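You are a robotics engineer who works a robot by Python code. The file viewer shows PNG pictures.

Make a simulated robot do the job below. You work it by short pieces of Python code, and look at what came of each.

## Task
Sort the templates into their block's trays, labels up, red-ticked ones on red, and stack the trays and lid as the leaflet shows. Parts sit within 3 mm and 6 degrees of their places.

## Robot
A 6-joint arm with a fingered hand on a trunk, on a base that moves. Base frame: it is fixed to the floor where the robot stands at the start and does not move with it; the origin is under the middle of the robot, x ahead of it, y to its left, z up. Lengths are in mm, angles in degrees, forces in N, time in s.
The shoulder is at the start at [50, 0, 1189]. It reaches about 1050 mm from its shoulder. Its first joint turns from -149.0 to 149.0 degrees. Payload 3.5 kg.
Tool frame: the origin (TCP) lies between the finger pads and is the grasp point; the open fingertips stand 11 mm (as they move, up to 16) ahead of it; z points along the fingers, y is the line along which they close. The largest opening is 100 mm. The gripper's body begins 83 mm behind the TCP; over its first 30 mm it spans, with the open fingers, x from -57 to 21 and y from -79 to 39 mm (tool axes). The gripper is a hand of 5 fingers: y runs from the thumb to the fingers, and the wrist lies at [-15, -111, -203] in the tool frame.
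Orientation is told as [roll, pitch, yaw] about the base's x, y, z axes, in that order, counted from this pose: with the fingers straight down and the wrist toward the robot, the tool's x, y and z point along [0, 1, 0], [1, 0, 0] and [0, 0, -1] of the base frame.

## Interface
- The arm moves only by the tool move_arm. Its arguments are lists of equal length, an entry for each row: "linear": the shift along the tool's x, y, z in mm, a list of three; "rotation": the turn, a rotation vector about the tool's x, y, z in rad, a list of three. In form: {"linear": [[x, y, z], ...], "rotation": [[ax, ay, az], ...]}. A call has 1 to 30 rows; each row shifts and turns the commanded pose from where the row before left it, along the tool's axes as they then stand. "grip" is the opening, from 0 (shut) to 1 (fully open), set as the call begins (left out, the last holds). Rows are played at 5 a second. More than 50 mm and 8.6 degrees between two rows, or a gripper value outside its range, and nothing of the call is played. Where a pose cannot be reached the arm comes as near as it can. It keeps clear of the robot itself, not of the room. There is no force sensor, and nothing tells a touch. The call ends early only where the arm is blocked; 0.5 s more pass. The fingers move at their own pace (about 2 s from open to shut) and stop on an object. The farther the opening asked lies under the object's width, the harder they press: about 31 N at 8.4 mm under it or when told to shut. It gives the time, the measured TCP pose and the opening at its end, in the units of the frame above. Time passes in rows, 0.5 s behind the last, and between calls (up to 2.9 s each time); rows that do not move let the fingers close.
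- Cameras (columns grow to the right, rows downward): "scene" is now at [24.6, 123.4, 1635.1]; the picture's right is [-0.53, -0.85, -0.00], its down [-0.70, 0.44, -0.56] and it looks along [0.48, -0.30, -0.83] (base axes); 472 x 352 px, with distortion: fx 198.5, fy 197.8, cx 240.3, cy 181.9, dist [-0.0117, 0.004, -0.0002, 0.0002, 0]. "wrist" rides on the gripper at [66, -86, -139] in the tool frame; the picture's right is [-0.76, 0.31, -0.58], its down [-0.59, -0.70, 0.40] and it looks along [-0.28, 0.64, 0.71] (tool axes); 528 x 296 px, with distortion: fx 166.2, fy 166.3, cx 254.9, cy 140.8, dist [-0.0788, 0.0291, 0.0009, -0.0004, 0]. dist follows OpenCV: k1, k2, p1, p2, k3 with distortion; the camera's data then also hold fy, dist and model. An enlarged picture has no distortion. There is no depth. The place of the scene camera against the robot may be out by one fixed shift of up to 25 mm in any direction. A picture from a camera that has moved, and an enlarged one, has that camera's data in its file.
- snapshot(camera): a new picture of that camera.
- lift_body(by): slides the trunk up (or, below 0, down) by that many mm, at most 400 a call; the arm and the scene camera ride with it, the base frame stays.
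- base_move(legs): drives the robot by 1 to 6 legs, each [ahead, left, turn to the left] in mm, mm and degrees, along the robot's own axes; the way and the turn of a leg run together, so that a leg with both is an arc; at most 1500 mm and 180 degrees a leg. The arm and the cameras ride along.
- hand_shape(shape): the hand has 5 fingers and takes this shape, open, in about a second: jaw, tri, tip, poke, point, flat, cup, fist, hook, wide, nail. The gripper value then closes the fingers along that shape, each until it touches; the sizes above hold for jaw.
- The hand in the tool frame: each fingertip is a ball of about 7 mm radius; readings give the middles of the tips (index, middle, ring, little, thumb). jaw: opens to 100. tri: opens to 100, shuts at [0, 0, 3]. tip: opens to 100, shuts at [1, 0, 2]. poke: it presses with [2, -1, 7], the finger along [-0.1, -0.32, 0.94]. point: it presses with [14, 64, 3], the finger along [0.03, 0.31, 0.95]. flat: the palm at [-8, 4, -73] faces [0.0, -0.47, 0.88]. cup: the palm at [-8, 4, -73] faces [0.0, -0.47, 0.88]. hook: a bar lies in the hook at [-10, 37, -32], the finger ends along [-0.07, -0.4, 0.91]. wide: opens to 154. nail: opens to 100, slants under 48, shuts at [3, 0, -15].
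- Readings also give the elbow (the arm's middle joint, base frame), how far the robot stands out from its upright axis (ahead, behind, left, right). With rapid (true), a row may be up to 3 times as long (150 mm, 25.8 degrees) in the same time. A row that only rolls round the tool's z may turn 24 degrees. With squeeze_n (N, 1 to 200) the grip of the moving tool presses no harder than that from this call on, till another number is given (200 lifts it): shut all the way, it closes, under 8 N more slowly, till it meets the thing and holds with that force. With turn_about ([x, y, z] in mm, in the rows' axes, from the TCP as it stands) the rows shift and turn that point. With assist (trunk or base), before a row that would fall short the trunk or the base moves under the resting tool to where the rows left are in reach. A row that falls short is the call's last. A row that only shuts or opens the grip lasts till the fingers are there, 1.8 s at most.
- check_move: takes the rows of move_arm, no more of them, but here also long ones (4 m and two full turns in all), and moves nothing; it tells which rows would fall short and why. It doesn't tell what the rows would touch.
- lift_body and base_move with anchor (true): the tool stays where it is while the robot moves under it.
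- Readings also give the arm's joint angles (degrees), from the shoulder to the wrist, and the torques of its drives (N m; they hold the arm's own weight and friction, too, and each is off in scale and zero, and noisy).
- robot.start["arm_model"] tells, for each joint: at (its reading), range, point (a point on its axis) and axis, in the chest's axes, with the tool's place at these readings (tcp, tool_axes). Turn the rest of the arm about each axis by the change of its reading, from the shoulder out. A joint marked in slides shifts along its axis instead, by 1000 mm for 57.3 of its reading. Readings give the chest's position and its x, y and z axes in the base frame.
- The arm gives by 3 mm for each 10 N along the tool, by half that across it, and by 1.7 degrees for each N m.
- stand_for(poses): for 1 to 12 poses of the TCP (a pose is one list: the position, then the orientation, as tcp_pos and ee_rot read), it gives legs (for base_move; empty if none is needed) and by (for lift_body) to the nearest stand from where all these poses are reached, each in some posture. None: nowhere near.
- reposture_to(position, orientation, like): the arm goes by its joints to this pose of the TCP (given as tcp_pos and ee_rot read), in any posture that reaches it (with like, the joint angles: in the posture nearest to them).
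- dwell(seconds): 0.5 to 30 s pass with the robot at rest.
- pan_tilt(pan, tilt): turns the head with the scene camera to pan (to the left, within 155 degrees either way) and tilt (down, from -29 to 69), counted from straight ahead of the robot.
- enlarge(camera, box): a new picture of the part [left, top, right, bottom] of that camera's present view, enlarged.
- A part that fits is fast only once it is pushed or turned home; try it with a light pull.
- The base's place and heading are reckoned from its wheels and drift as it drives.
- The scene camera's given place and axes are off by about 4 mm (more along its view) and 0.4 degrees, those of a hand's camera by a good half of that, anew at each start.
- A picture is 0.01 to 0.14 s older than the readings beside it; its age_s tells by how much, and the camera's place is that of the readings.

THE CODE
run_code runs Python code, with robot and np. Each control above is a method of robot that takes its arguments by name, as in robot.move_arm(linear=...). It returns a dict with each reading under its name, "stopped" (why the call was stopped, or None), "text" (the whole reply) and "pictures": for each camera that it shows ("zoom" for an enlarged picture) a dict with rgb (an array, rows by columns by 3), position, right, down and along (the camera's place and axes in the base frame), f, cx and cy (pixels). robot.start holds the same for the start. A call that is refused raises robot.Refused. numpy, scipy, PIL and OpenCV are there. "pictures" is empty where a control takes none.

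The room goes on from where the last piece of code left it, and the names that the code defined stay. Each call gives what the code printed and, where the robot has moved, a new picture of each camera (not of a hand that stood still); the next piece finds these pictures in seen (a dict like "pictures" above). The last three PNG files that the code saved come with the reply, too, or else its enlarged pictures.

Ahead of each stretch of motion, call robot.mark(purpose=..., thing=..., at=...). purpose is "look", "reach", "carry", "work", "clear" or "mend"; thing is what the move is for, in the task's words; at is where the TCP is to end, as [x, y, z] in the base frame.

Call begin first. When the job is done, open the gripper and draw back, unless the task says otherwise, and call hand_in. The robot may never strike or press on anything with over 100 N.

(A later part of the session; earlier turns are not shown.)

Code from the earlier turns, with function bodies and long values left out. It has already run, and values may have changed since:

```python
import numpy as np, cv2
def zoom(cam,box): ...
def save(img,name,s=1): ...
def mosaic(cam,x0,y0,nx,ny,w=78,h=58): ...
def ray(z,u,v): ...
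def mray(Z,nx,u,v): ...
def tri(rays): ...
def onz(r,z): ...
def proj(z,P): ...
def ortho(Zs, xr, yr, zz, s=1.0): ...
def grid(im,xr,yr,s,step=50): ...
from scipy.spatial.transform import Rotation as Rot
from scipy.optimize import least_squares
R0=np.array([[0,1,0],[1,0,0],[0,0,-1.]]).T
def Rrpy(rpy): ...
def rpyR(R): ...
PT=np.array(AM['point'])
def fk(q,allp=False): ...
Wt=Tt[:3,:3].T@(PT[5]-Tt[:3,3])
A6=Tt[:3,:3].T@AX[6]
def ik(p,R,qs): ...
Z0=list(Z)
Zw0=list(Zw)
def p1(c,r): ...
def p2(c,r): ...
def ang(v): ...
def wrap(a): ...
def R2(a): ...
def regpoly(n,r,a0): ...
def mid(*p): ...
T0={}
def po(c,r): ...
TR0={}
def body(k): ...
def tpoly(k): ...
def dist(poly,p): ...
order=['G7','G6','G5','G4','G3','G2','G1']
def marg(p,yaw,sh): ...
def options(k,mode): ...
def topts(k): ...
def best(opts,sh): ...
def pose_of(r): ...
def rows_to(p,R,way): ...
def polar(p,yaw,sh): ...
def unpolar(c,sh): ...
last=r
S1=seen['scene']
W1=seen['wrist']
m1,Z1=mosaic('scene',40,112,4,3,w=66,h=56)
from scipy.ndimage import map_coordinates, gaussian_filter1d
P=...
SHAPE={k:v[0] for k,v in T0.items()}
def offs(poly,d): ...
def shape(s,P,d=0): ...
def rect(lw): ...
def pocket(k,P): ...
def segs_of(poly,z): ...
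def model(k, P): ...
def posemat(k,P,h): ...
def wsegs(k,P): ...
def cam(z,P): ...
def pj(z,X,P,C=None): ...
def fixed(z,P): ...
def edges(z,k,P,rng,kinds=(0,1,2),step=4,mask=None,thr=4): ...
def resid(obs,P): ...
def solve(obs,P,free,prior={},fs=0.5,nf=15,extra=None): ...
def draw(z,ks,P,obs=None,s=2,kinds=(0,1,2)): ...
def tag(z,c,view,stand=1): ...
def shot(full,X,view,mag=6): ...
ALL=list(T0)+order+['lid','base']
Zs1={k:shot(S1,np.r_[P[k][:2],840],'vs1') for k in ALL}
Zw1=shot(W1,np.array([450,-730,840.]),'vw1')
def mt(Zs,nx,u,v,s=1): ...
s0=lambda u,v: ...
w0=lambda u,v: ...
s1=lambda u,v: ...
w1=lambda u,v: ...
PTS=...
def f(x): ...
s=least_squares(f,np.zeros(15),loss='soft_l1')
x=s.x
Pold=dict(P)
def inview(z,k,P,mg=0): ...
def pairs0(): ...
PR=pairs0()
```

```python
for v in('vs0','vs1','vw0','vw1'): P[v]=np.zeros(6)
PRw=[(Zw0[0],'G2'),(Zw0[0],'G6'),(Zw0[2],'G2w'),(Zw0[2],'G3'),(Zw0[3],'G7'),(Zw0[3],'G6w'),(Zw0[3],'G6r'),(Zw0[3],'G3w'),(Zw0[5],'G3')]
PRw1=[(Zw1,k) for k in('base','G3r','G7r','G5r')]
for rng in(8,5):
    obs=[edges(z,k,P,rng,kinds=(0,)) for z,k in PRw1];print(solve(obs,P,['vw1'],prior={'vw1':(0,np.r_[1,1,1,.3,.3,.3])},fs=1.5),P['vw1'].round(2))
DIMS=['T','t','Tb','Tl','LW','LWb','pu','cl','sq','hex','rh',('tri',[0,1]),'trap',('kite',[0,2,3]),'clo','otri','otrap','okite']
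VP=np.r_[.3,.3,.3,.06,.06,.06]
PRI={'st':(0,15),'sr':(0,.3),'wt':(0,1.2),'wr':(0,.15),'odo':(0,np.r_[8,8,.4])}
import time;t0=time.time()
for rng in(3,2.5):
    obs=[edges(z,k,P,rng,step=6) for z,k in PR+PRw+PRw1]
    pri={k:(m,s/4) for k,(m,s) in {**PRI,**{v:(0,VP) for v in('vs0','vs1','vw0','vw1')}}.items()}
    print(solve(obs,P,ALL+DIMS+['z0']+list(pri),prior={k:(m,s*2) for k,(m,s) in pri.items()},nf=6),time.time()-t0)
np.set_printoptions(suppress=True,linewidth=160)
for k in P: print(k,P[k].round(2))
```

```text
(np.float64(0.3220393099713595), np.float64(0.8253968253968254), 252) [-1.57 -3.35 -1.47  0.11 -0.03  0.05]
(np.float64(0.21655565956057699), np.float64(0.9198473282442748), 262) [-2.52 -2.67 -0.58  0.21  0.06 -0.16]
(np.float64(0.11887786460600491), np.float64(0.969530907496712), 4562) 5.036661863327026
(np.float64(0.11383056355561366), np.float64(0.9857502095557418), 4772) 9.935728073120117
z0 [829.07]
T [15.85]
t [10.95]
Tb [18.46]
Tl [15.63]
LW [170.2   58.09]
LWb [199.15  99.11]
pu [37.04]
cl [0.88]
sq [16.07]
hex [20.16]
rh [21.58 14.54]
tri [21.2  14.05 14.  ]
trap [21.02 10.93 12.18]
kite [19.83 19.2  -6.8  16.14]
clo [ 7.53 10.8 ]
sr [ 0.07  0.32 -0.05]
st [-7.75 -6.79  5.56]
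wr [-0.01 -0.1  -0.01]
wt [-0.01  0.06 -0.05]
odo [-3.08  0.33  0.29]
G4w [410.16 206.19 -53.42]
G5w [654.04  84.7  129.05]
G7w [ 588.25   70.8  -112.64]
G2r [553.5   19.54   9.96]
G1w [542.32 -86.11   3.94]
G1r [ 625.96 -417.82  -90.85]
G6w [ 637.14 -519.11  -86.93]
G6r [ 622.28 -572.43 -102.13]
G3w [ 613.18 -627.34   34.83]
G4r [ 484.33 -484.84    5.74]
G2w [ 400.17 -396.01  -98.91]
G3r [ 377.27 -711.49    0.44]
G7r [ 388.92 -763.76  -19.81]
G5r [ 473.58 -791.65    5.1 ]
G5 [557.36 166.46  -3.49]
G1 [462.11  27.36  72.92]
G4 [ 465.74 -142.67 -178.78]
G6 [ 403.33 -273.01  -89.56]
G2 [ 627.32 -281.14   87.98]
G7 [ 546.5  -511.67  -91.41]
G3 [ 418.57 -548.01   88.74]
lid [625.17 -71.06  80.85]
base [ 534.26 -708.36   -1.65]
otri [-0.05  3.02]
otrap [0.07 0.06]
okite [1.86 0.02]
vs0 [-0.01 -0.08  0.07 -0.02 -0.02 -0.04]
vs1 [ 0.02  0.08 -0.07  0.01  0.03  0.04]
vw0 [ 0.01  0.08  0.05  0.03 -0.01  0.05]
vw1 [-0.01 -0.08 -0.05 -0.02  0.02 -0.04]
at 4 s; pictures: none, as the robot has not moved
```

```python
import pickle
ST={'cmd':pose_of(last),'last':last,'n':1}
LOG=[]
def shoulder():
    r=ST['last'];return np.array(r['chest position'])+np.array(r['chest axes']).T@PT[1]
def yaw_of(R): return ang(R[:,1])
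def cur(): return pose_of(ST['last'])
def brief(r): print('t',r['time_s'],'tcp',r['tcp_pos'],r['ee_rot'],'open',r['opening'],'tips',[r['fingertips'][i] for i in(0,1,4)],'q',r['joint angles'],'STOP '+str(r['stopped']) if r['stopped'] else '')
def play(way,grip=None,**kw):
    # way: commanded poses (p,R)
    for i in range(0,len(way),30):
        w=way[i:i+30];l,ro=rows_to(*ST['cmd'],w)
        if grip is not None: kw['grip']=float(grip)
        r=robot.move_arm(linear=l,rotation=ro,**kw);ST['last']=r;ST['cmd']=w[-1];LOG.append((w[-1],{k:v for k,v in r.items() if k!='pictures'}))
        if r['stopped'] or 'short' in r['text']:
            print(r['text']);ST['cmd']=pose_of(r);raise RuntimeError('stopped')
    brief(r);return r
def offset():
    p,R=cur();c,C=ST['cmd'];return p-c,R@C.T
def smooth(t): t=np.clip(t,0,1);return t*t*(3-2*t)
def trap(t,a=0.2):
    t=np.clip(t,0,1);v=1/(1-a)
    return np.where(t<a,v*t*t/(2*a),np.where(t>1-a,1-v*(1-t)**2/(2*a),v*(t-a/2)))
def slerp(A,B,t): return Rot.from_rotvec(t*Rot.from_matrix(B@A.T).as_rotvec()).as_matrix()@A
def plan(p1,R1,zc,up=2,down=1,vmax=47,start=None):
    # lift, swing round the shoulder, sink: one flowing path
    p0,R0_=start or ST['cmd'];sh=shoulder();y0,y1=yaw_of(R0_),yaw_of(R1)
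    L0=Rrpy([0,0,y0]).T@R0_;L1=Rrpy([0,0,y1]).T@R1
    c0,c1=polar(p0,y0,sh),polar(p1,y1,sh);zc=max(zc,p0[2],p1[2]) if zc else None
    for N in range(up+down+2,80):
        way=[]
        for i in range(1,N+1):
            h=float(trap((i-up)/(N-up-down),min(0.3,1.6/(N-up-down))));p,y=unpolar(c0+(c1-c0)*h,sh)
            if zc is None: p[2]=p0[2]+(p1[2]-p0[2])*smooth(i/N)
            else:
                nu=max(up+1.5,(zc-p0[2])/25);nd=max(down+2,(zc-p1[2])/22)
                p[2]=zc-(zc-p0[2])*(1-smooth(i/nu))-(zc-p1[2])*(1-smooth((N-i)/nd))
            way.append((p,Rrpy([0,0,y])@slerp(L0,L1,h)))
        way[-1]=(np.array(p1,float),R1)
        l,ro=rows_to(p0,R0_,way)
        if np.linalg.norm(l,axis=1).max()<vmax and np.degrees(np.linalg.norm(ro,axis=1)).max()<8.5: return way
def margins(way):
    sh=shoulder();o=[]
    for p,R in way:
        w=p+R@Wt-sh;d=np.linalg.norm(w);o.append((d,np.degrees(np.arccos(w@(R@A6)/d)),abs(wrap(yaw_of(R)-ang(w)))))
    o=np.array(o);return 'rows %d reach %.0f..%.0f j5 %.1f rel %.0f'%(len(way),o[:,0].min(),o[:,0].max(),o[:,1].max(),o[:,2].max())
def checked(way):
    idx=np.unique(np.linspace(0,len(way)-1,min(30,len(way))).round().astype(int))
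    l,ro=rows_to(*ST['cmd'],[way[i] for i in idx]);t=robot.check_move(linear=l,rotation=ro)['text']
    print(margins(way),'|',t.split('\n')[0]);assert t.startswith('every row'),t
    return way
def line(p1,R1,n,start=None):
    p0,R0_=start or ST['cmd'];return [(p0+(p1-p0)*t,slerp(R0_,R1,t)) for t in (trap(np.arange(1,n+1)/n,0.35) if n>2 else np.arange(1,n+1)/n)]
def aim(p,R):
    dp,dR=offset();return np.array(p,float)-dp,dR.T@R
robot.mark(purpose='reach',thing='tray G7',at=[546.5,-511.7,847])
way=checked(plan(np.array([546.5,-511.7,882]),Rrpy([0,0,-1.4]),None,up=0,down=1))
print(np.array([w[0] for w in way]).round())
r=play(way,grip=0.76)
print(offset()[0],np.degrees(Rot.from_matrix(offset()[1]).as_rotvec()))
```

```text
rows 21 reach 517..622 j5 94.3 rel 92 | every row is in reach
[[  41. -992. 1030.]
 [  81. -987. 1027.]
 [ 125. -977. 1023.]
 [ 168. -965. 1017.]
 [ 210. -949. 1010.]
 [ 250. -931. 1002.]
 [ 288. -910.  993.]
 [ 323. -886.  983.]
 [ 357. -860.  972.]
 [ 388. -832.  962.]
 [ 417. -802.  951.]
 [ 443. -770.  941.]
 [ 466. -737.  930.]
 [ 487. -702.  921.]
 [ 504. -667.  912.]
 [ 519. -631.  903.]
 [ 531. -594.  896.]
 [ 540. -556.  890.]
 [ 545. -523.  886.]
 [ 546. -512.  883.]
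 [ 546. -512.  882.]]
t 9.4 tcp [547.5, -510.7, 882.1] [-0.1, 0.1, -1.5] open 73.5 tips [[9.3, 44.9, 3.7], [-8.8, 45.1, 3.6], [0.6, -46.6, 3.3]] q [15.5, 78.5, 0.0, 2.2, 12.1, -43.1, -20.1] 
[1.  1.  0.1] [-0.09743751  0.10249842 -0.09991268]
at 9 s; pictures: scene, wrist
```

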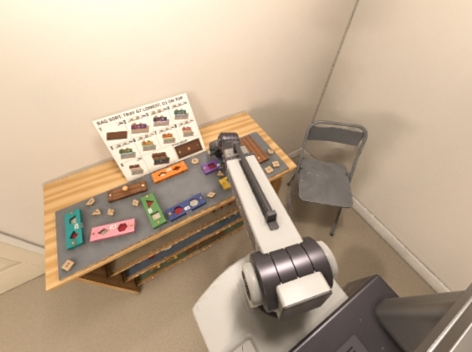

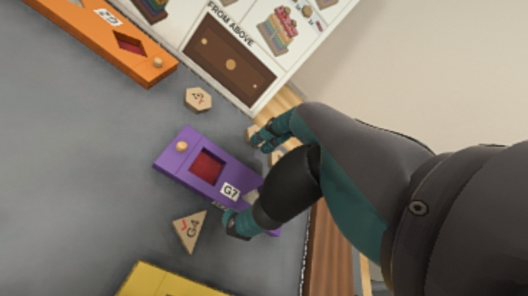

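```python
def newview(c='wrist'):
    ST['n']+=1;v='v%s%d'%(c[0],ST['n']);P[v]=np.zeros(6)
    full=ST['last']['pictures'].get(c) or robot.snapshot(camera=c)['pictures'][c]
    VIEW[v]=ST['last'];return full,v
VIEW={}
def partpt(k,u=0,v=0):
    S,K,h=model(k.split('#')[0],P);R,t=posemat(k,P,h);return t+R@[u,v,0]
def handmask(z,r=None):
    # capsules round the thumb and the fingers, in the tool frame
    r=r or ST['last'];p,R=pose_of(r);tp=np.array(r['fingertips']);m=np.zeros(z['rgb'].shape[:2],np.uint8);C=cam(z,P)
    caps=[(tp[4],8.5,tp[4]+[0,-3,-22],11.5),(tp[4]+[0,-3,-22],11.5,np.array([0,0.55*tp[4][1]-16,-55]),15),(np.array([0,0.55*tp[4][1]-16,-55]),15,np.array([0,-35,-95.]),24)]
    for i in(0,1,2,3):
        a=tp[i];b=np.array([a[0],a[1]+5,a[2]-22]);c=np.array([a[0]*0.9,0.5*a[1]+18,-55]);d=np.array([a[0]*.9,22,-95.])
        caps+=[(a,7.8,b,10),(b,10,c,12),(c,12,d,14)]
    for a,ra,b,rb in caps:
        for t in np.linspace(0,1,12):
            X=p+R@(a+(b-a)*t);w=(X-C[0])@C[1][:,2]
            if w<25: continue
            u=pj(z,X,P,C)
            if np.abs(u).max()<5000: cv2.circle(m,(int(u[0]),int(u[1])),int((ra+(rb-ra)*t)*z['f']/w*1.04+3),1,-1)
    return m>0
def show(zs,ks,obs=None,name='a.png',cols=2,s=1.4,kinds=(0,1,2)):
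    ims=[]
    for z in zs:
        im=draw(z,ks,P,obs,s=s,kinds=kinds)
        if 'mask' in z:
            cs,_=cv2.findContours(cv2.resize(z['mask'].astype(np.uint8),im.shape[1::-1]),cv2.RETR_LIST,cv2.CHAIN_APPROX_SIMPLE);cv2.drawContours(im,cs,-1,(255,255,0),1)
        ims.append(im)
    H=max(i.shape[0] for i in ims);W=max(i.shape[1] for i in ims)
    ims=[np.pad(i,((0,H-i.shape[0]),(0,W-i.shape[1]),(0,0))) for i in ims]
    while len(ims)%cols: ims.append(ims[0]*0)
    save(np.vstack([np.hstack(ims[i:i+cols]) for i in range(0,len(ims),cols)]),name)
def wshot(full,X,v,mag=6):
    z=shot(full,X,v,mag)
    if z['cam']=='w': z['mask']=handmask(z)
    return z
full,v=newview()
zs=[wshot(full,partpt('G7',-50),v,4),wshot(full,partpt('G7',30),v,4),wshot(full,partpt('G4r'),v),wshot(full,partpt('G1r'),v),wshot(full,partpt('G2',-45),v,4),wshot(full,partpt('G3',50,-15),v,4)]
prs=[(zs[0],'G7'),(zs[1],'G7'),(zs[2],'G4r'),(zs[3],'G1r'),(zs[4],'G2'),(zs[5],'G3')]
show(zs,ALL)
```

```text
at 9 s; pictures: a.png
```

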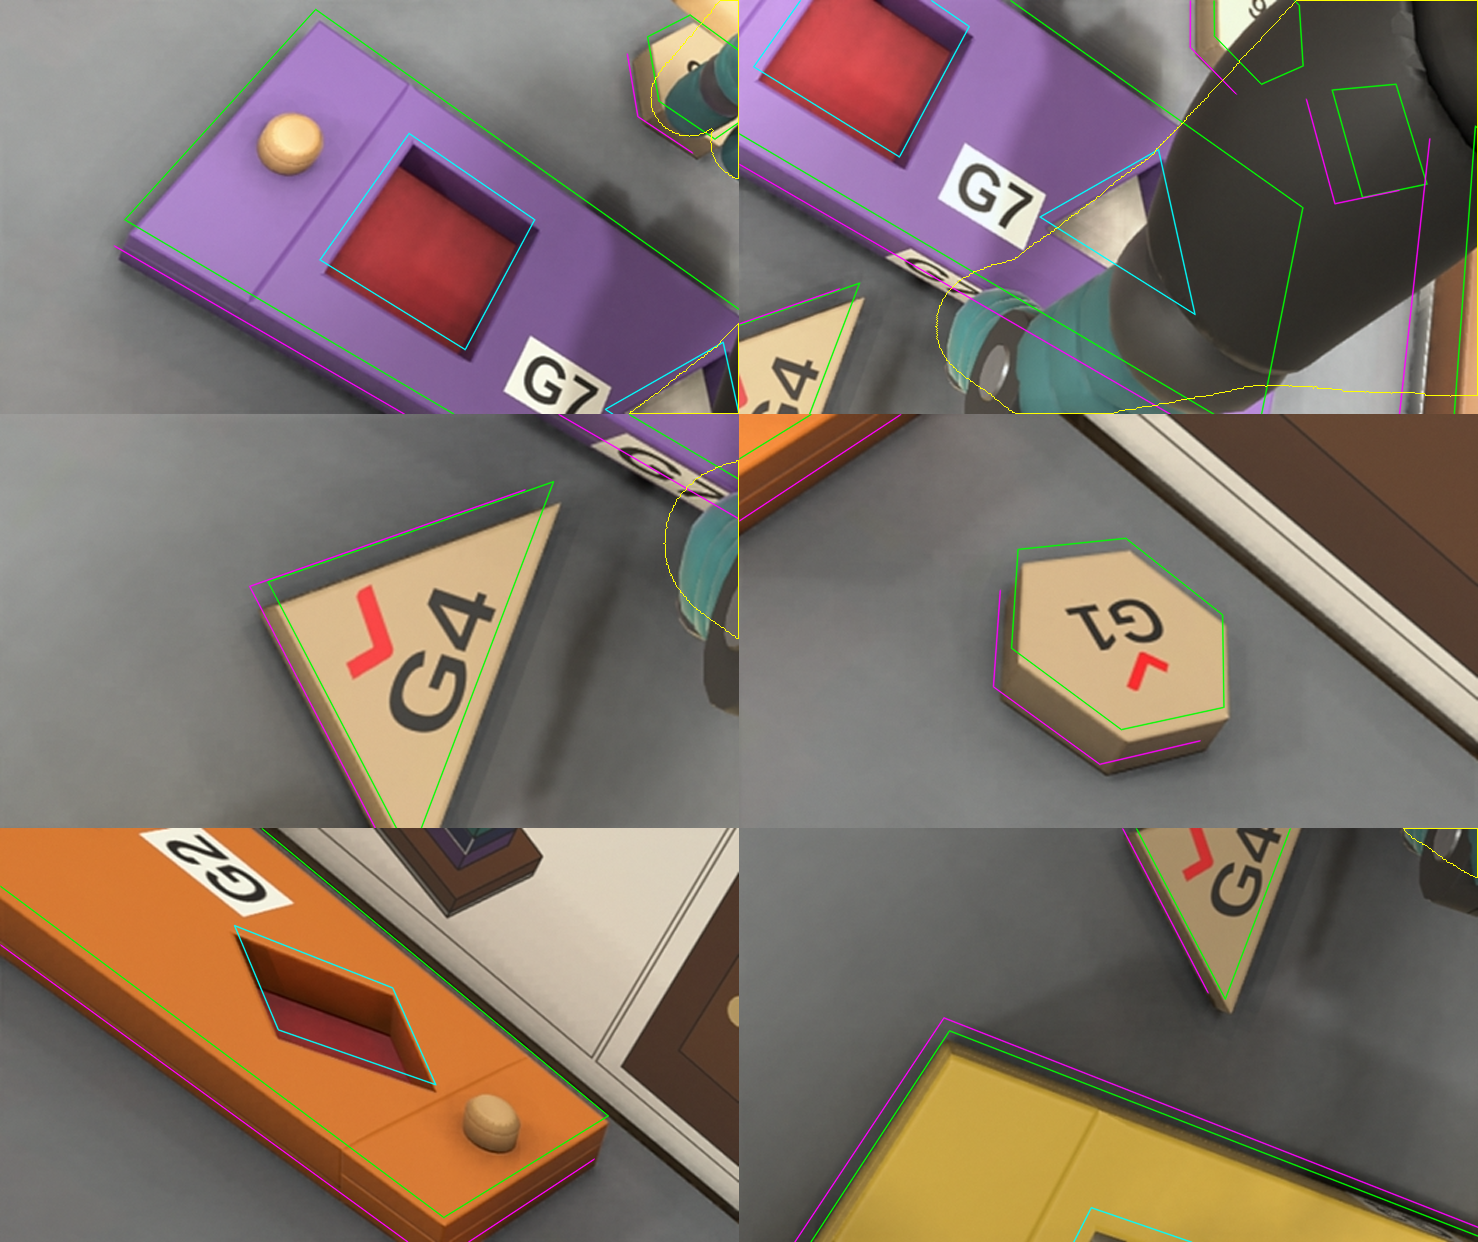

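```python
def E(prs,rng,**kw): return [edges(z,k,P,rng,mask=z.get('mask'),**kw) for z,k in prs]
def fitview(prs,v,rs=(14,8,4,3)):
    for rng in rs:
        obs=E(prs,rng,kinds=(0,2) if rng>5 else (0,1,2),step=7);r=solve(obs,P,[v],prior={v:(0,np.r_[2,2,2,.15,.15,.15] if rng>5 else np.r_[3,3,3,.3,.3,.3])},fs=max(0.5,rng/5))
    print(v,P[v].round(2),np.round(r,2));return obs
ob=fitview(prs,v)
OBS=list(obs)+ob;VS=['vs0','vs1','vw0','vw1',v]
def bundle(dims=True,nf=6,w=2.5):
    ks=sorted({o[1] for o in OBS});pri={**PRI,**{v:(0,VP) for v in VS}}
    print(solve(OBS,P,ks+(DIMS if dims else [])+['z0']+list(pri),prior={k:(m,s/w) for k,(m,s) in pri.items()},nf=nf))
    for k in ['z0','T','t','Tb','LW','cl','st','sr','wt','wr','odo']+VS[-6:]: print(k,P[k].round(2),end='; ')
    print()
bundle(nf=9)
print(P['G7'],P['base'])
show(zs,ALL,ob)
```

```text
vw2 [ 2.28  1.87 -0.21  0.1   0.1  -0.14] [  0.24   0.86 728.  ]
(np.float64(0.12605175253050177), np.float64(0.9830909090909091), 5500)
z0 [830.28]; T [15.79]; t [10.86]; Tb [18.39]; LW [169.51  57.85]; cl [0.92]; st [-4.89 -6.36  7.91]; sr [ 0.11  0.29 -0.08]; wt [-0.02  0.05 -0.07]; wr [-0.02 -0.08  0.  ]; odo [-3.76 -1.08  0.31]; vs0 [-0.   -0.08  0.05 -0.02 -0.02 -0.05]; vs1 [ 0.01  0.08 -0.05  0.    0.03  0.05]; vw0 [-0.    0.08  0.01  0.   -0.01  0.06]; vw1 [-0.01 -0.09 -0.07 -0.03  0.03 -0.03]; vw2 [ 0.01  0.01  0.06  0.03 -0.01 -0.02]; 
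[ 544.40042177 -513.41625221  -91.37770844] [ 532.35523268 -709.31442649   -1.62301441]
at 9 s; pictures: a.png
```

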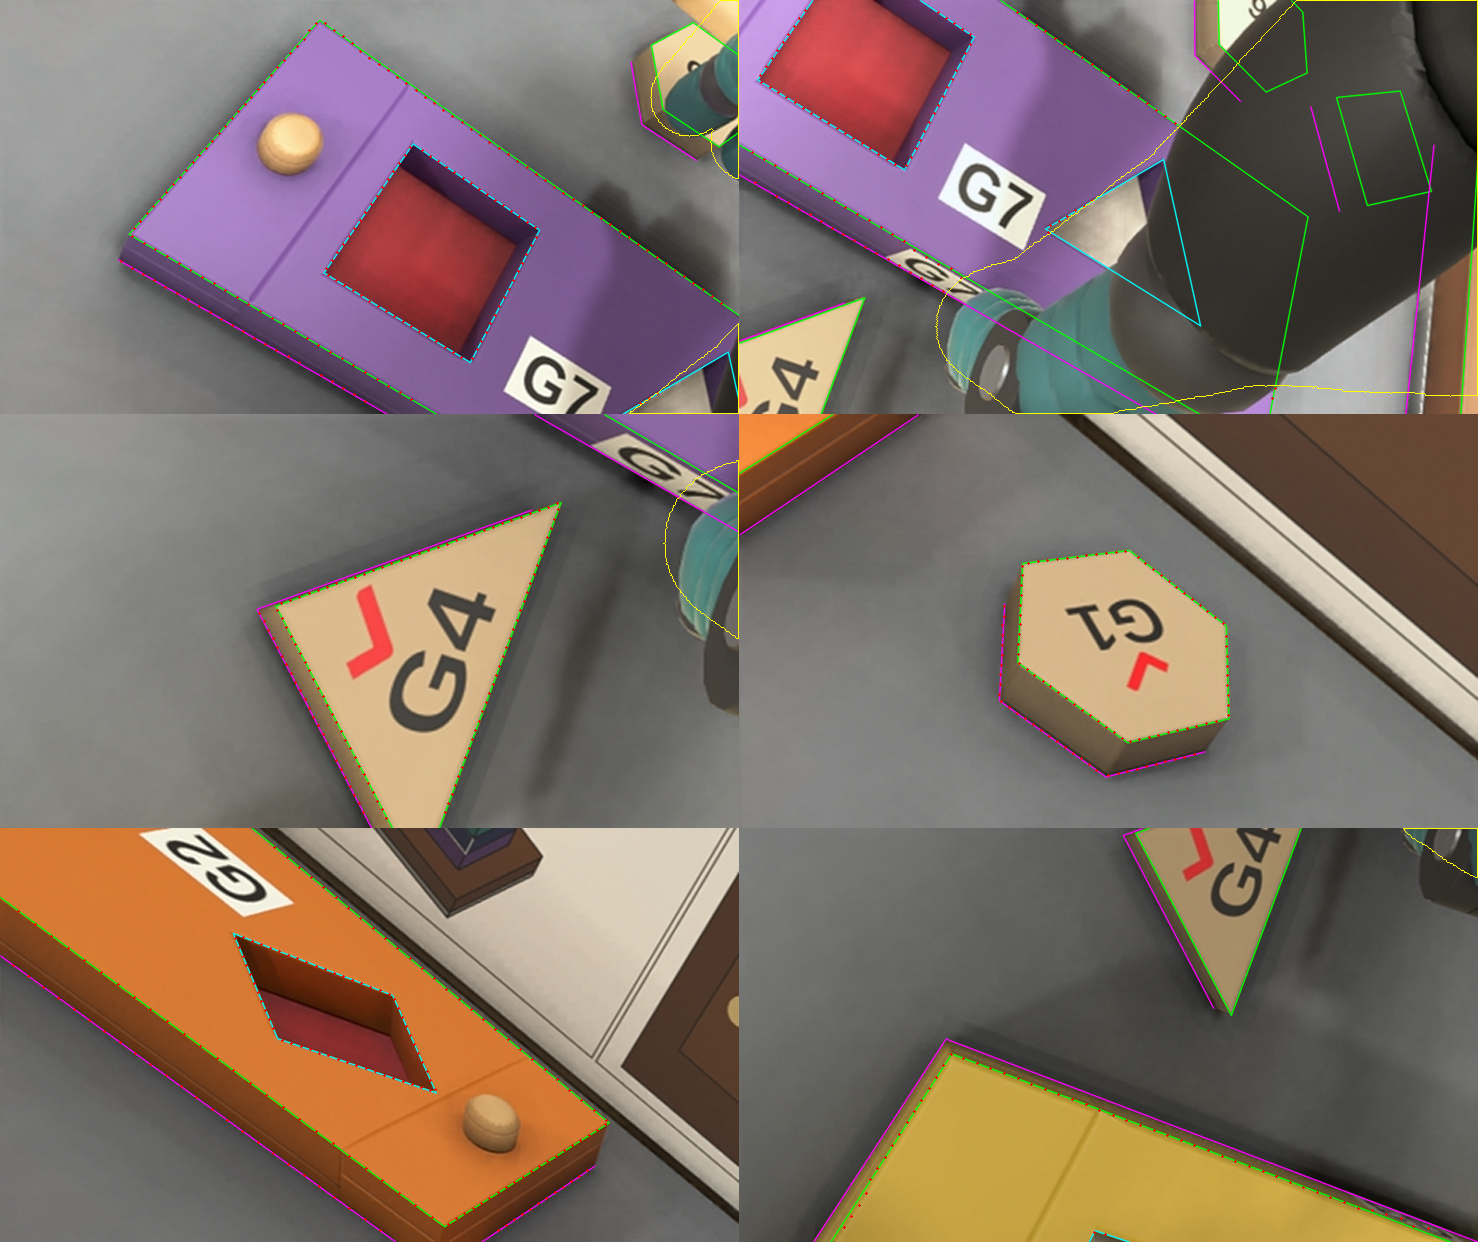

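```python
def hold(n=1): return [ST['cmd']]*n
tgt=np.r_[P['G7'][:2],P['z0'][0]+10+3.6];Rg=Rrpy([0,0,P['G7'][2]+90])
play(line(*aim(tgt,Rg),4));print(tgt)
play(hold(1),grip=0,squeeze_n=15)
print(ST['last']['fingertips'],ST['last']['joint torques'])
full,v=newview()
zs=[wshot(full,partpt('G7',-45),v,4),wshot(full,partpt('G7',0),v,5)]
show(zs,['G7'])
```

```text
t 10.6 tcp [544.3, -514.2, 843.5] [-0.1, 0.0, -1.5] open 73.5 tips [[9.3, 44.9, 3.7], [-8.8, 45.1, 3.6], [0.6, -46.6, 3.3]] q [16.0, 74.3, 0.0, 2.7, 13.6, -39.1, -22.2] 
[ 544.40042177 -513.41625221  843.88222076]
t 12.5 tcp [544.2, -514.1, 843.5] [-0.2, 0.1, -1.5] open 52.2 tips [[8.2, 33.0, 3.7], [-9.9, 33.2, 4.1], [0.3, -35.3, 1.8]] q [16.0, 74.3, 0.0, 2.6, 13.5, -39.2, -22.1] 
[[8.2, 33.0, 3.7], [-9.9, 33.2, 4.1], [-23.0, -18.0, -46.7], [-32.1, -18.0, -55.8], [0.3, -35.3, 1.8]] [-0.14, 15.58, -0.24, -6.09, 0.07, 0.65, -0.16]
at 13 s; pictures: scene, wrist, a.png
```

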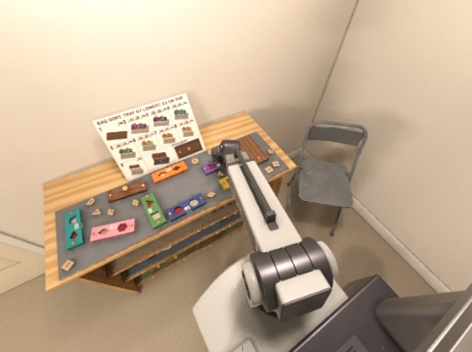

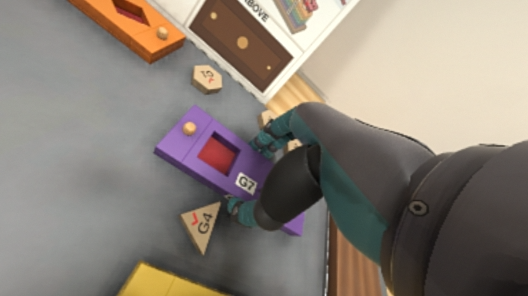

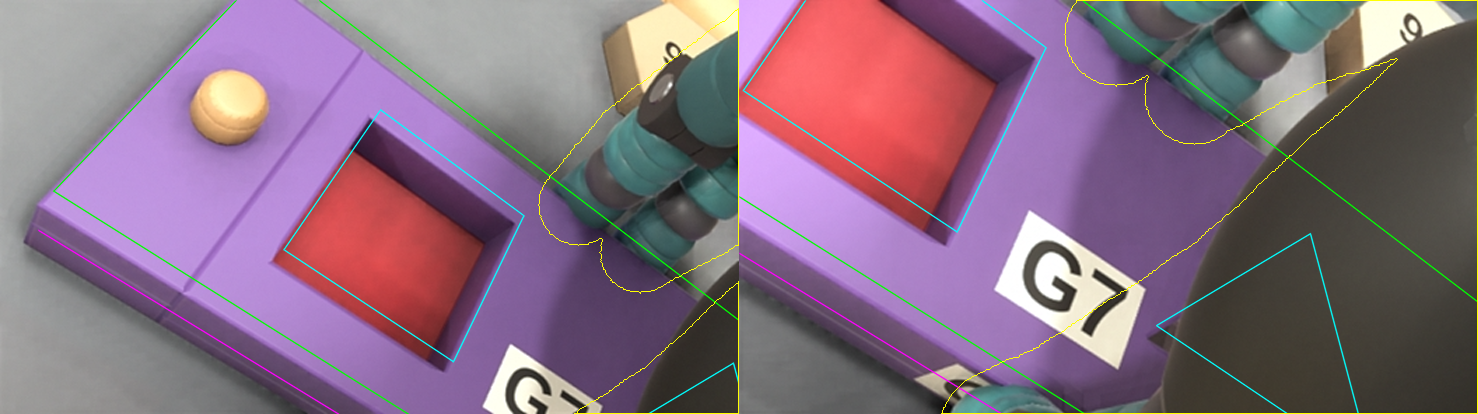

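```python
def top(k): return P['z0'][0]+model(k,P)[2]
def pose6(k): a=P[k];return a.copy() if len(a)==6 else np.r_[a,top(k.split('#')[0]),0,0]
def mat6(a): return Rot.from_euler('zxy',[a[2],a[4],a[5]],degrees=True).as_matrix(),np.r_[a[:2],a[3]]
def to6(R,t): e=Rot.from_matrix(R).as_euler('zxy',degrees=True);return np.r_[t[:2],e[0],t[2],e[1],e[2]]
def fitobj(k,zs,rs=(14,8,4,3,2.5),sig=np.r_[5,5,5,1,2,2],kinds=(0,1,2)):
    m=P[k].copy()
    for rng in rs:
        obs=E([(z,k) for z in zs],rng,kinds=(0,2) if rng>5 else kinds,step=5)
        r=solve(obs,P,[k if rng<6 else (k,[0,1,2])],prior={k:(m,sig[:len(m)])},fs=max(0.4,rng/6))
    print(k,P[k].round(2),np.round(r,2));return obs
zs=[wshot(full,partpt('G7',-50),v,3),wshot(full,partpt('G7',-65),v,6),wshot(full,partpt('G7',-25),v,6),wshot(full,partpt('G7',70,-20),v,6)]
st=[(wshot(full,partpt('G4r'),v,5),'G4r'),(wshot(full,partpt('G1r'),v),'G1r'),(wshot(full,partpt('G2',-45),v,4),'G2'),(wshot(full,partpt('G3',60,-15),v,4),'G3')]
ob=fitview(st,v,rs=(8,4,3));OBS+=ob;VS.append(v)
P['G7#h']=pose6('G7')+[-2.5,0,0,0,0,0]
o2=fitobj('G7#h',zs)
def tcp_corr(v):
    p,R=pose_of(VIEW[v]);a=P[v];c=p+R@CAMT;Q=Rot.from_rotvec(np.radians(a[3:])).as_matrix()
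    return c+a[:3]+Q@(p-c),Q@R
p,R=cur();CAMT=R.T@(full['position']-p);print(CAMT)
def inhand(k,v):
    p,R=tcp_corr(v);Ro,t=mat6(P[k]);H=(R.T@Ro,R.T@(t-p));print('in hand',H[1].round(2),to6(R0@H[0],H[1])[[2,4,5]].round(2));return H
H=inhand('G7#h',v)
show(zs+[s[0] for s in st[:2]],['G7#h','G4r','G1r'],o2+ob)
```

```text
vw3 [-0.31 -0.78  0.65  0.02  0.01 -0.08] [  0.19   0.99 424.  ]
G7#h [ 541.69 -513.71  -91.27  846.07   -0.07   -0.12] [  0.16   0.97 553.  ]
[  65.10329432  -85.58862012 -139.07893146]
in hand [ 1.19 -2.11 -1.96] [-89.69   0.11  -0.23]
at 13 s; pictures: a.png
```

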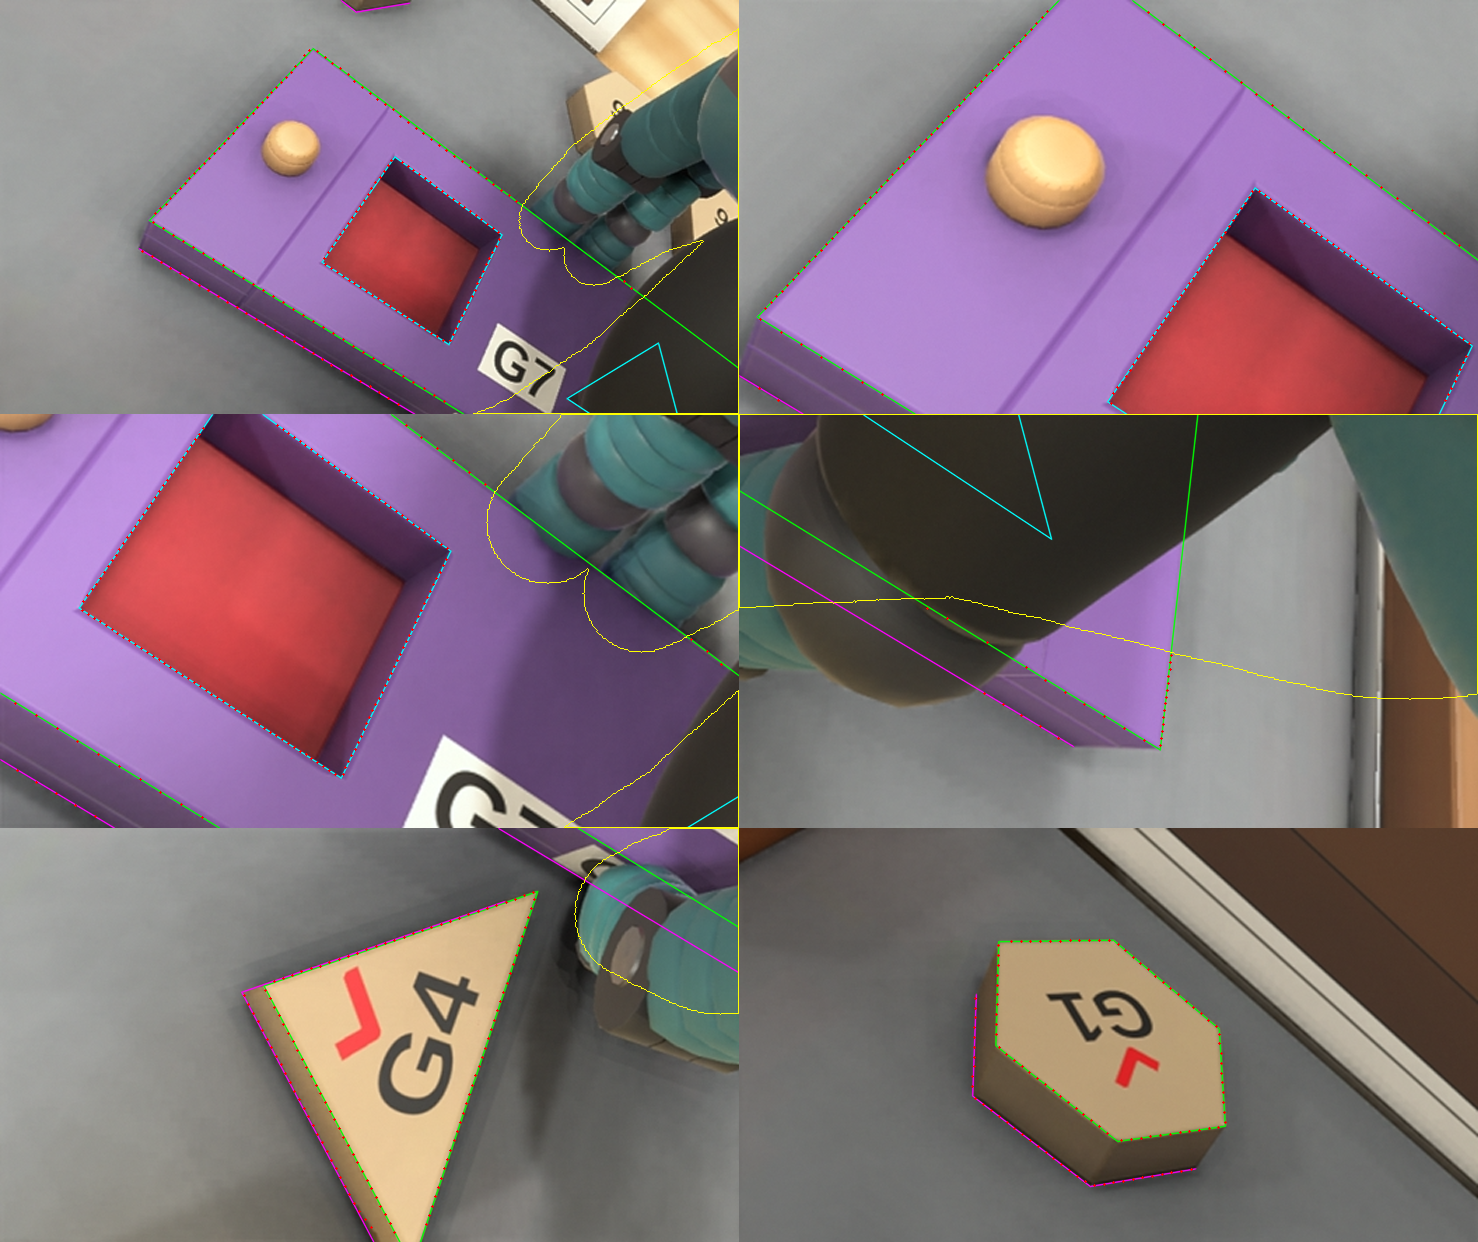

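```python
VP=np.r_[.5,.5,.5,.07,.07,.07]
def tool_for(H,a):
    Ro,t=mat6(np.array(a,float));R=Ro@H[0].T;return t-R@H[1],R
def seat_pose(below,k,dz=0):
    b=pose6(below);return np.r_[b[:3],b[3]+model(k,P)[2]+dz,0,0]
p1_,R1_=tool_for(H,seat_pose('base','G7',14))
robot.mark(purpose='carry',thing='tray G7',at=(p1_-[0,0,14]).round(1).tolist())
way=checked(plan(*aim(p1_,R1_),zc=892,up=2,down=1));print(np.array([np.r_[w[0],yaw_of(w[1])] for w in way]).round())
play(way);print(p1_)
full,v=newview()
def held_pose(H,v):
    p,R=tcp_corr(v);return to6(R@H[0],p+R@H[1])
P['G7#h']=held_pose(H,v)
zs=[wshot(full,partpt('G7#h',-60),v,2),wshot(full,partpt('base',-85,0),v,3),wshot(full,partpt('base',0,-45),v,2),wshot(full,partpt('G7#h',70,-20),v,4)]
show(zs,['G7#h','base','G3r','G7r','G5r','G3'])
```

```text
rows 16 reach 516..744 j5 102.7 rel 124 | every row is in reach
[[ 543. -514.  853.   -1.]
 [ 543. -514.  873.   -1.]
 [ 548. -516.  889.    1.]
 [ 558. -521.  892.    8.]
 [ 566. -529.  892.   16.]
 [ 572. -539.  892.   24.]
 [ 576. -550.  892.   32.]
 [ 576. -564.  892.   40.]
 [ 574. -580.  892.   47.]
 [ 570. -599.  892.   55.]
 [ 564. -620.  892.   63.]
 [ 556. -645.  892.   71.]
 [ 546. -672.  892.   79.]
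 [ 536. -698.  888.   86.]
 [ 533. -708.  881.   88.]
 [ 533. -708.  877.   88.]]
t 16.9 tcp [533.5, -706.0, 876.3] [-0.4, 0.0, 88.4] open 51.8 tips [[8.2, 33.0, 3.7], [-9.9, 33.2, 4.1], [-0.1, -34.4, 2.6]] q [35.9, 81.5, 0.0, 15.2, 30.8, -102.2, -123.2] 
[ 533.6180293  -707.25812868  876.49568411]
at 17 s; pictures: scene, wrist, a.png
```

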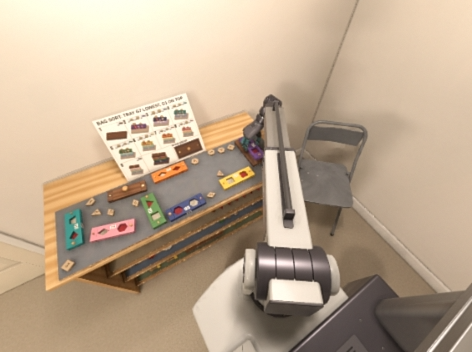

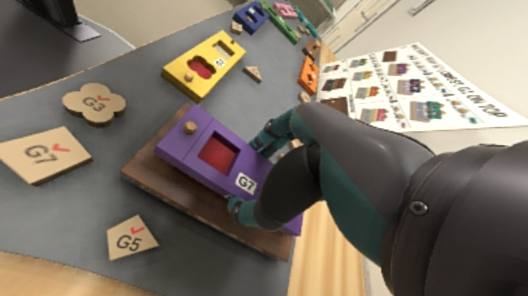

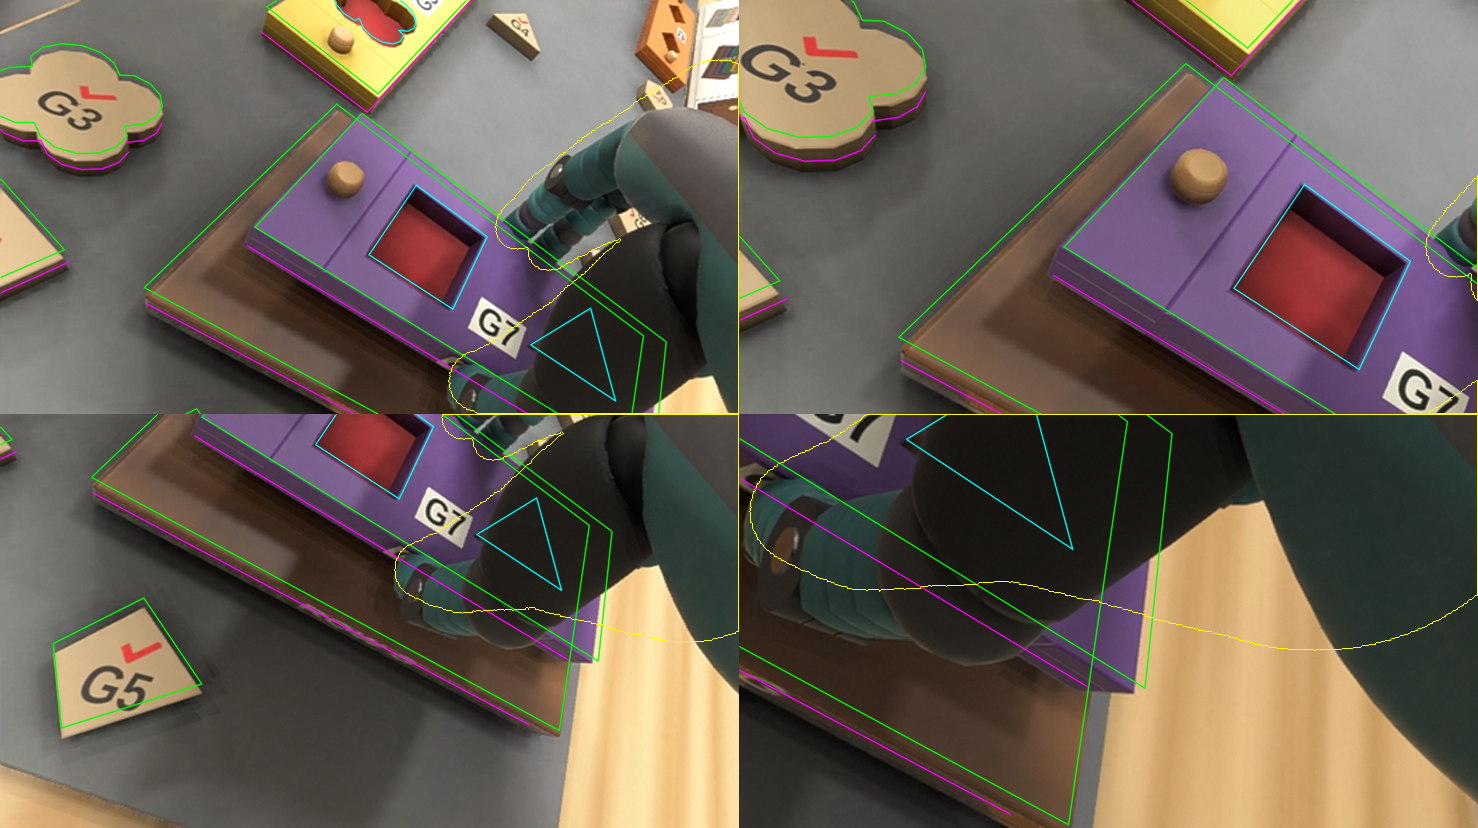

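```python
def objmask(z,k,grow=5):
    S,K=wsegs(k,P);u=pj(z,S[K<2].reshape(-1,3),P);m=np.zeros(z['rgb'].shape[:2],np.uint8)
    cv2.fillConvexPoly(m,cv2.convexHull(np.clip(u,-5000,5000).astype(np.int32)),1)
    return cv2.dilate(m,np.ones((2*grow+1,)*2,np.uint8))>0
def masked(z,*ks,grow=6):
    o=dict(z);m=z.get('mask',np.zeros(z['rgb'].shape[:2],bool))
    for k in ks: m=m|objmask(z,k,grow)
    o['mask']=m;return o
st=[(wshot(full,partpt(k,u),v,m),k) for k,u,m in(('G3r',0,5),('G7r',0,3),('G5r',0,4),('G3',-45,4))]
zb=[masked(wshot(full,partpt('base',u,w),v,m),'G7#h',grow=8) for u,w,m in((-100,25,5),(-90,-35,5),(0,-50,4),(90,-45,5))]
ob=fitview(st,v,rs=(20,12,6,4))
ob=E(st,3)+E([(z,'base') for z in zb],4,kinds=(0,))
OBS+=ob;VS.append(v);bundle(nf=9)
print(P['base'])
P['G7#h']=held_pose(H,v)
zs=[wshot(full,partpt('G7#h',-50),v,3),wshot(full,partpt('G7#h',-65),v,6),wshot(full,partpt('G7#h',-25),v,6),wshot(full,partpt('G7#h',70,-20),v,6)]
o2=fitobj('G7#h',zs);H=inhand('G7#h',v)
show([s[0] for s in st]+zb,['base','G3r','G7r','G5r','G3'],ob);show(zs,['G7#h'],o2,'b.png')
```

```text
vw4 [-1.32  2.16  0.1  -0.06  0.14  0.01] [  0.29   0.96 450.  ]
(np.float64(0.12345081544366061), np.float64(0.9775824175824176), 6825)
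z0 [829.88]; T [15.83]; t [10.81]; Tb [18.31]; LW [169.57  57.86]; cl [0.93]; st [-6.3  -7.56  7.87]; sr [ 0.08  0.31 -0.1 ]; wt [ 0.55 -0.86  0.89]; wr [-0.02 -0.08  0.01]; odo [-3.73 -0.91  0.31]; vs1 [-0.03  0.16  0.01 -0.01  0.03  0.04]; vw0 [-0.06  0.16 -0.02 -0.   -0.    0.07]; vw1 [-0.01 -0.29 -0.16 -0.04  0.03 -0.05]; vw2 [ 0.27  0.36 -0.2   0.05 -0.01  0.  ]; vw3 [-0.11 -0.37  0.33  0.01 -0.01 -0.05]; vw4 [-0.11  0.14  0.05 -0.    0.    0.03]; 
[ 534.00577002 -709.6520388    -1.60865997]
G7#h [ 531.75 -707.55   -1.51  877.54    0.49    0.51] [  0.2    0.91 553.  ]
in hand [ 1.54 -1.77 -1.2 ] [-89.94   0.93  -0.48]
at 17 s; pictures: a.png, b.png
```

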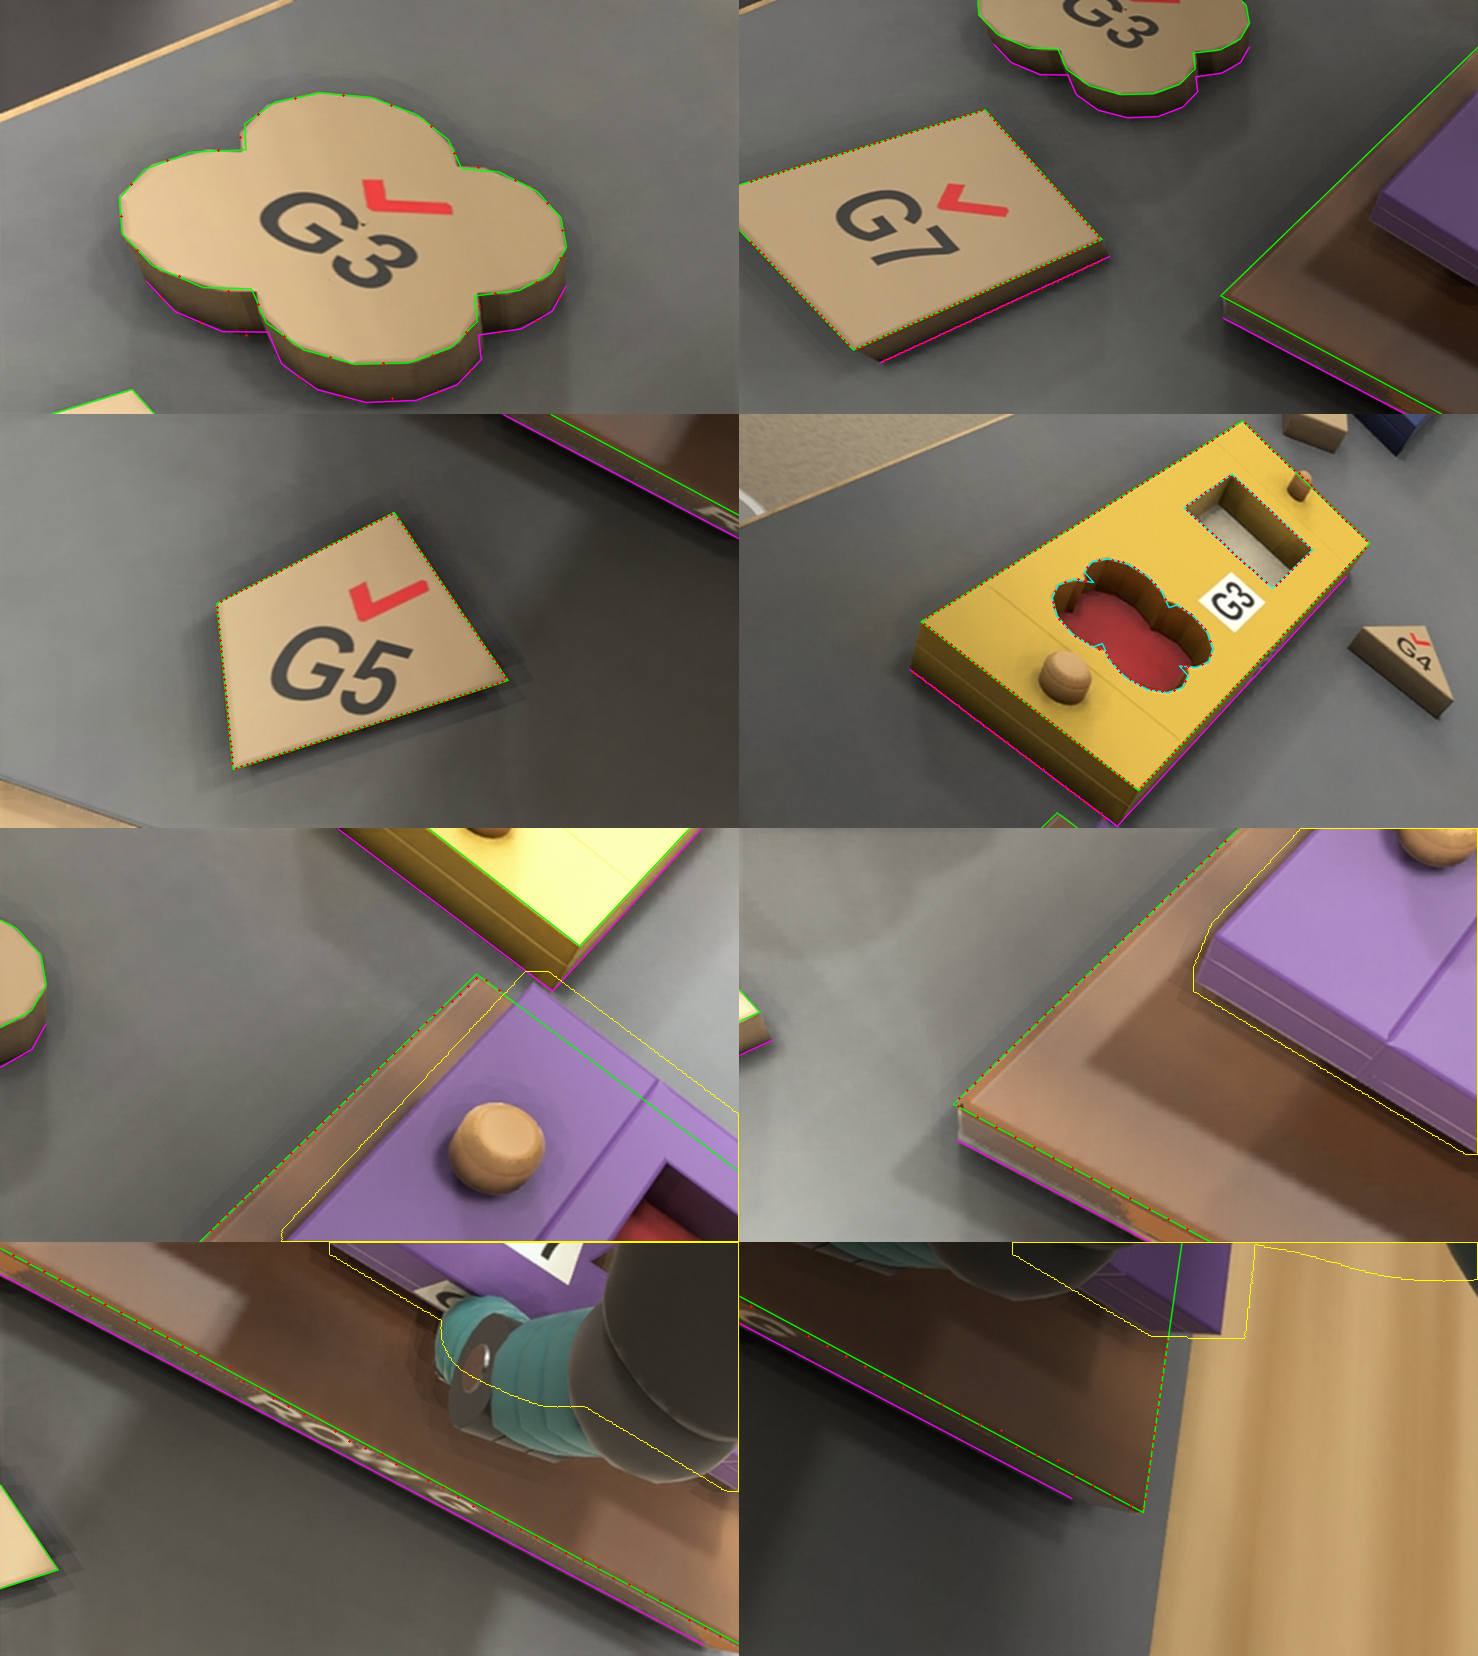

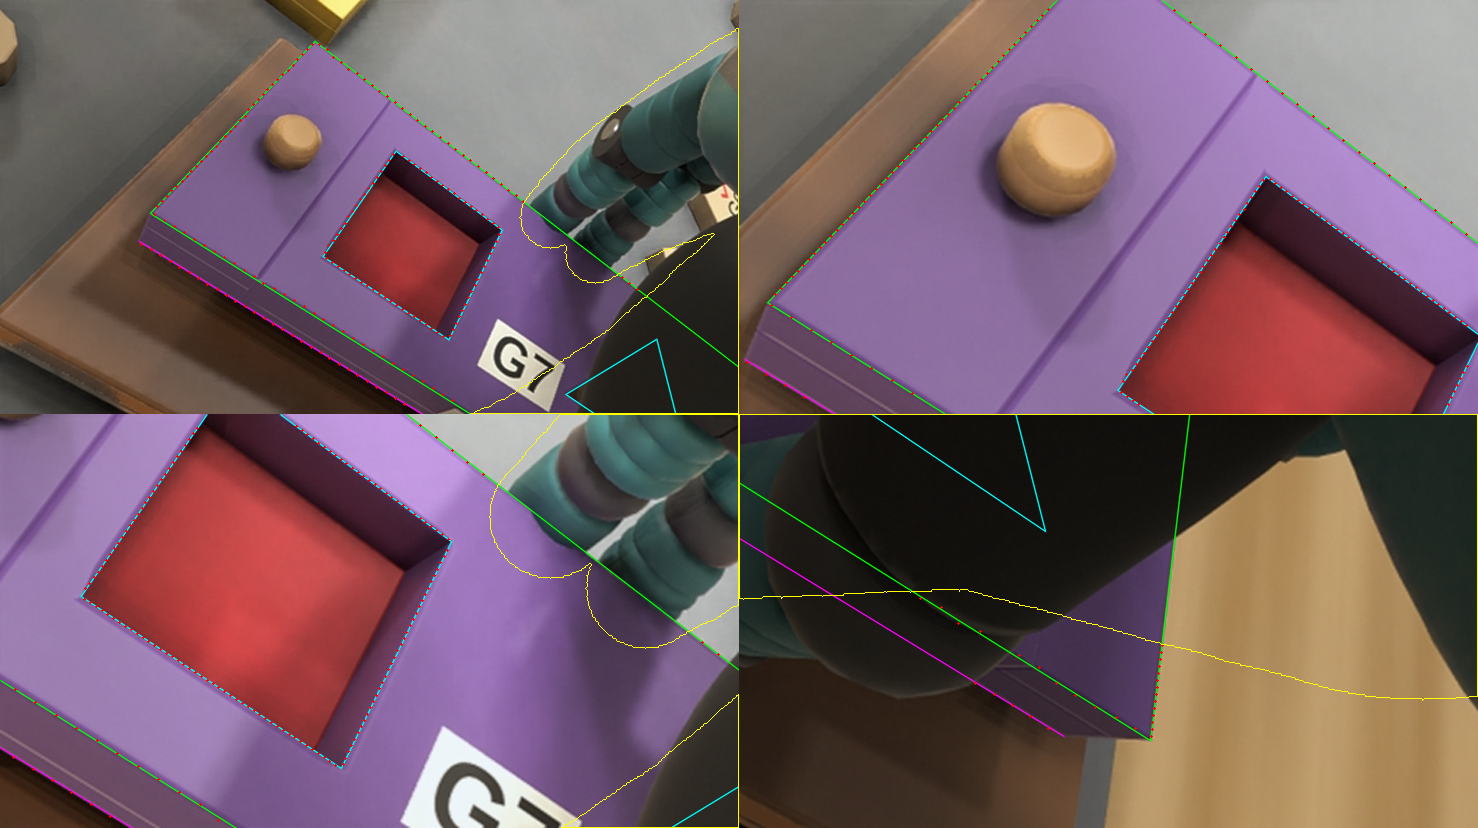

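```python
def pins(z,k,s=2,rl=5,rs=3.2,h=7):
    im=draw(z,[k],P,s=s,kinds=(0,));R,t=posemat(k,P,model(k.split('#')[0],P)[2])
    for u,r in((-74,rl),(74,rs)):
        for zz in(0,h):
            X=np.c_[regpoly(40,r,0)+[u,0],np.full(40,zz)]@R.T+t;U=(pj(z,X,P)+.5)*s-.5
            cv2.polylines(im,[np.round(U*16).astype(np.int32)],True,(255,0,0) if zz else (0,0,255),1,cv2.LINE_AA,4)
    return im
a=pins(Zw1,'base');b=pins(zs[1],'G7#h');c=pins(st[3][0],'G3');d=pins(Zs1['base'],'base',s=3)[150:742,300:1356]
save(np.vstack([np.hstack([a,b]),np.hstack([c,d])]),'a.png',0.75)
```

```text
at 17 s; pictures: a.png
```

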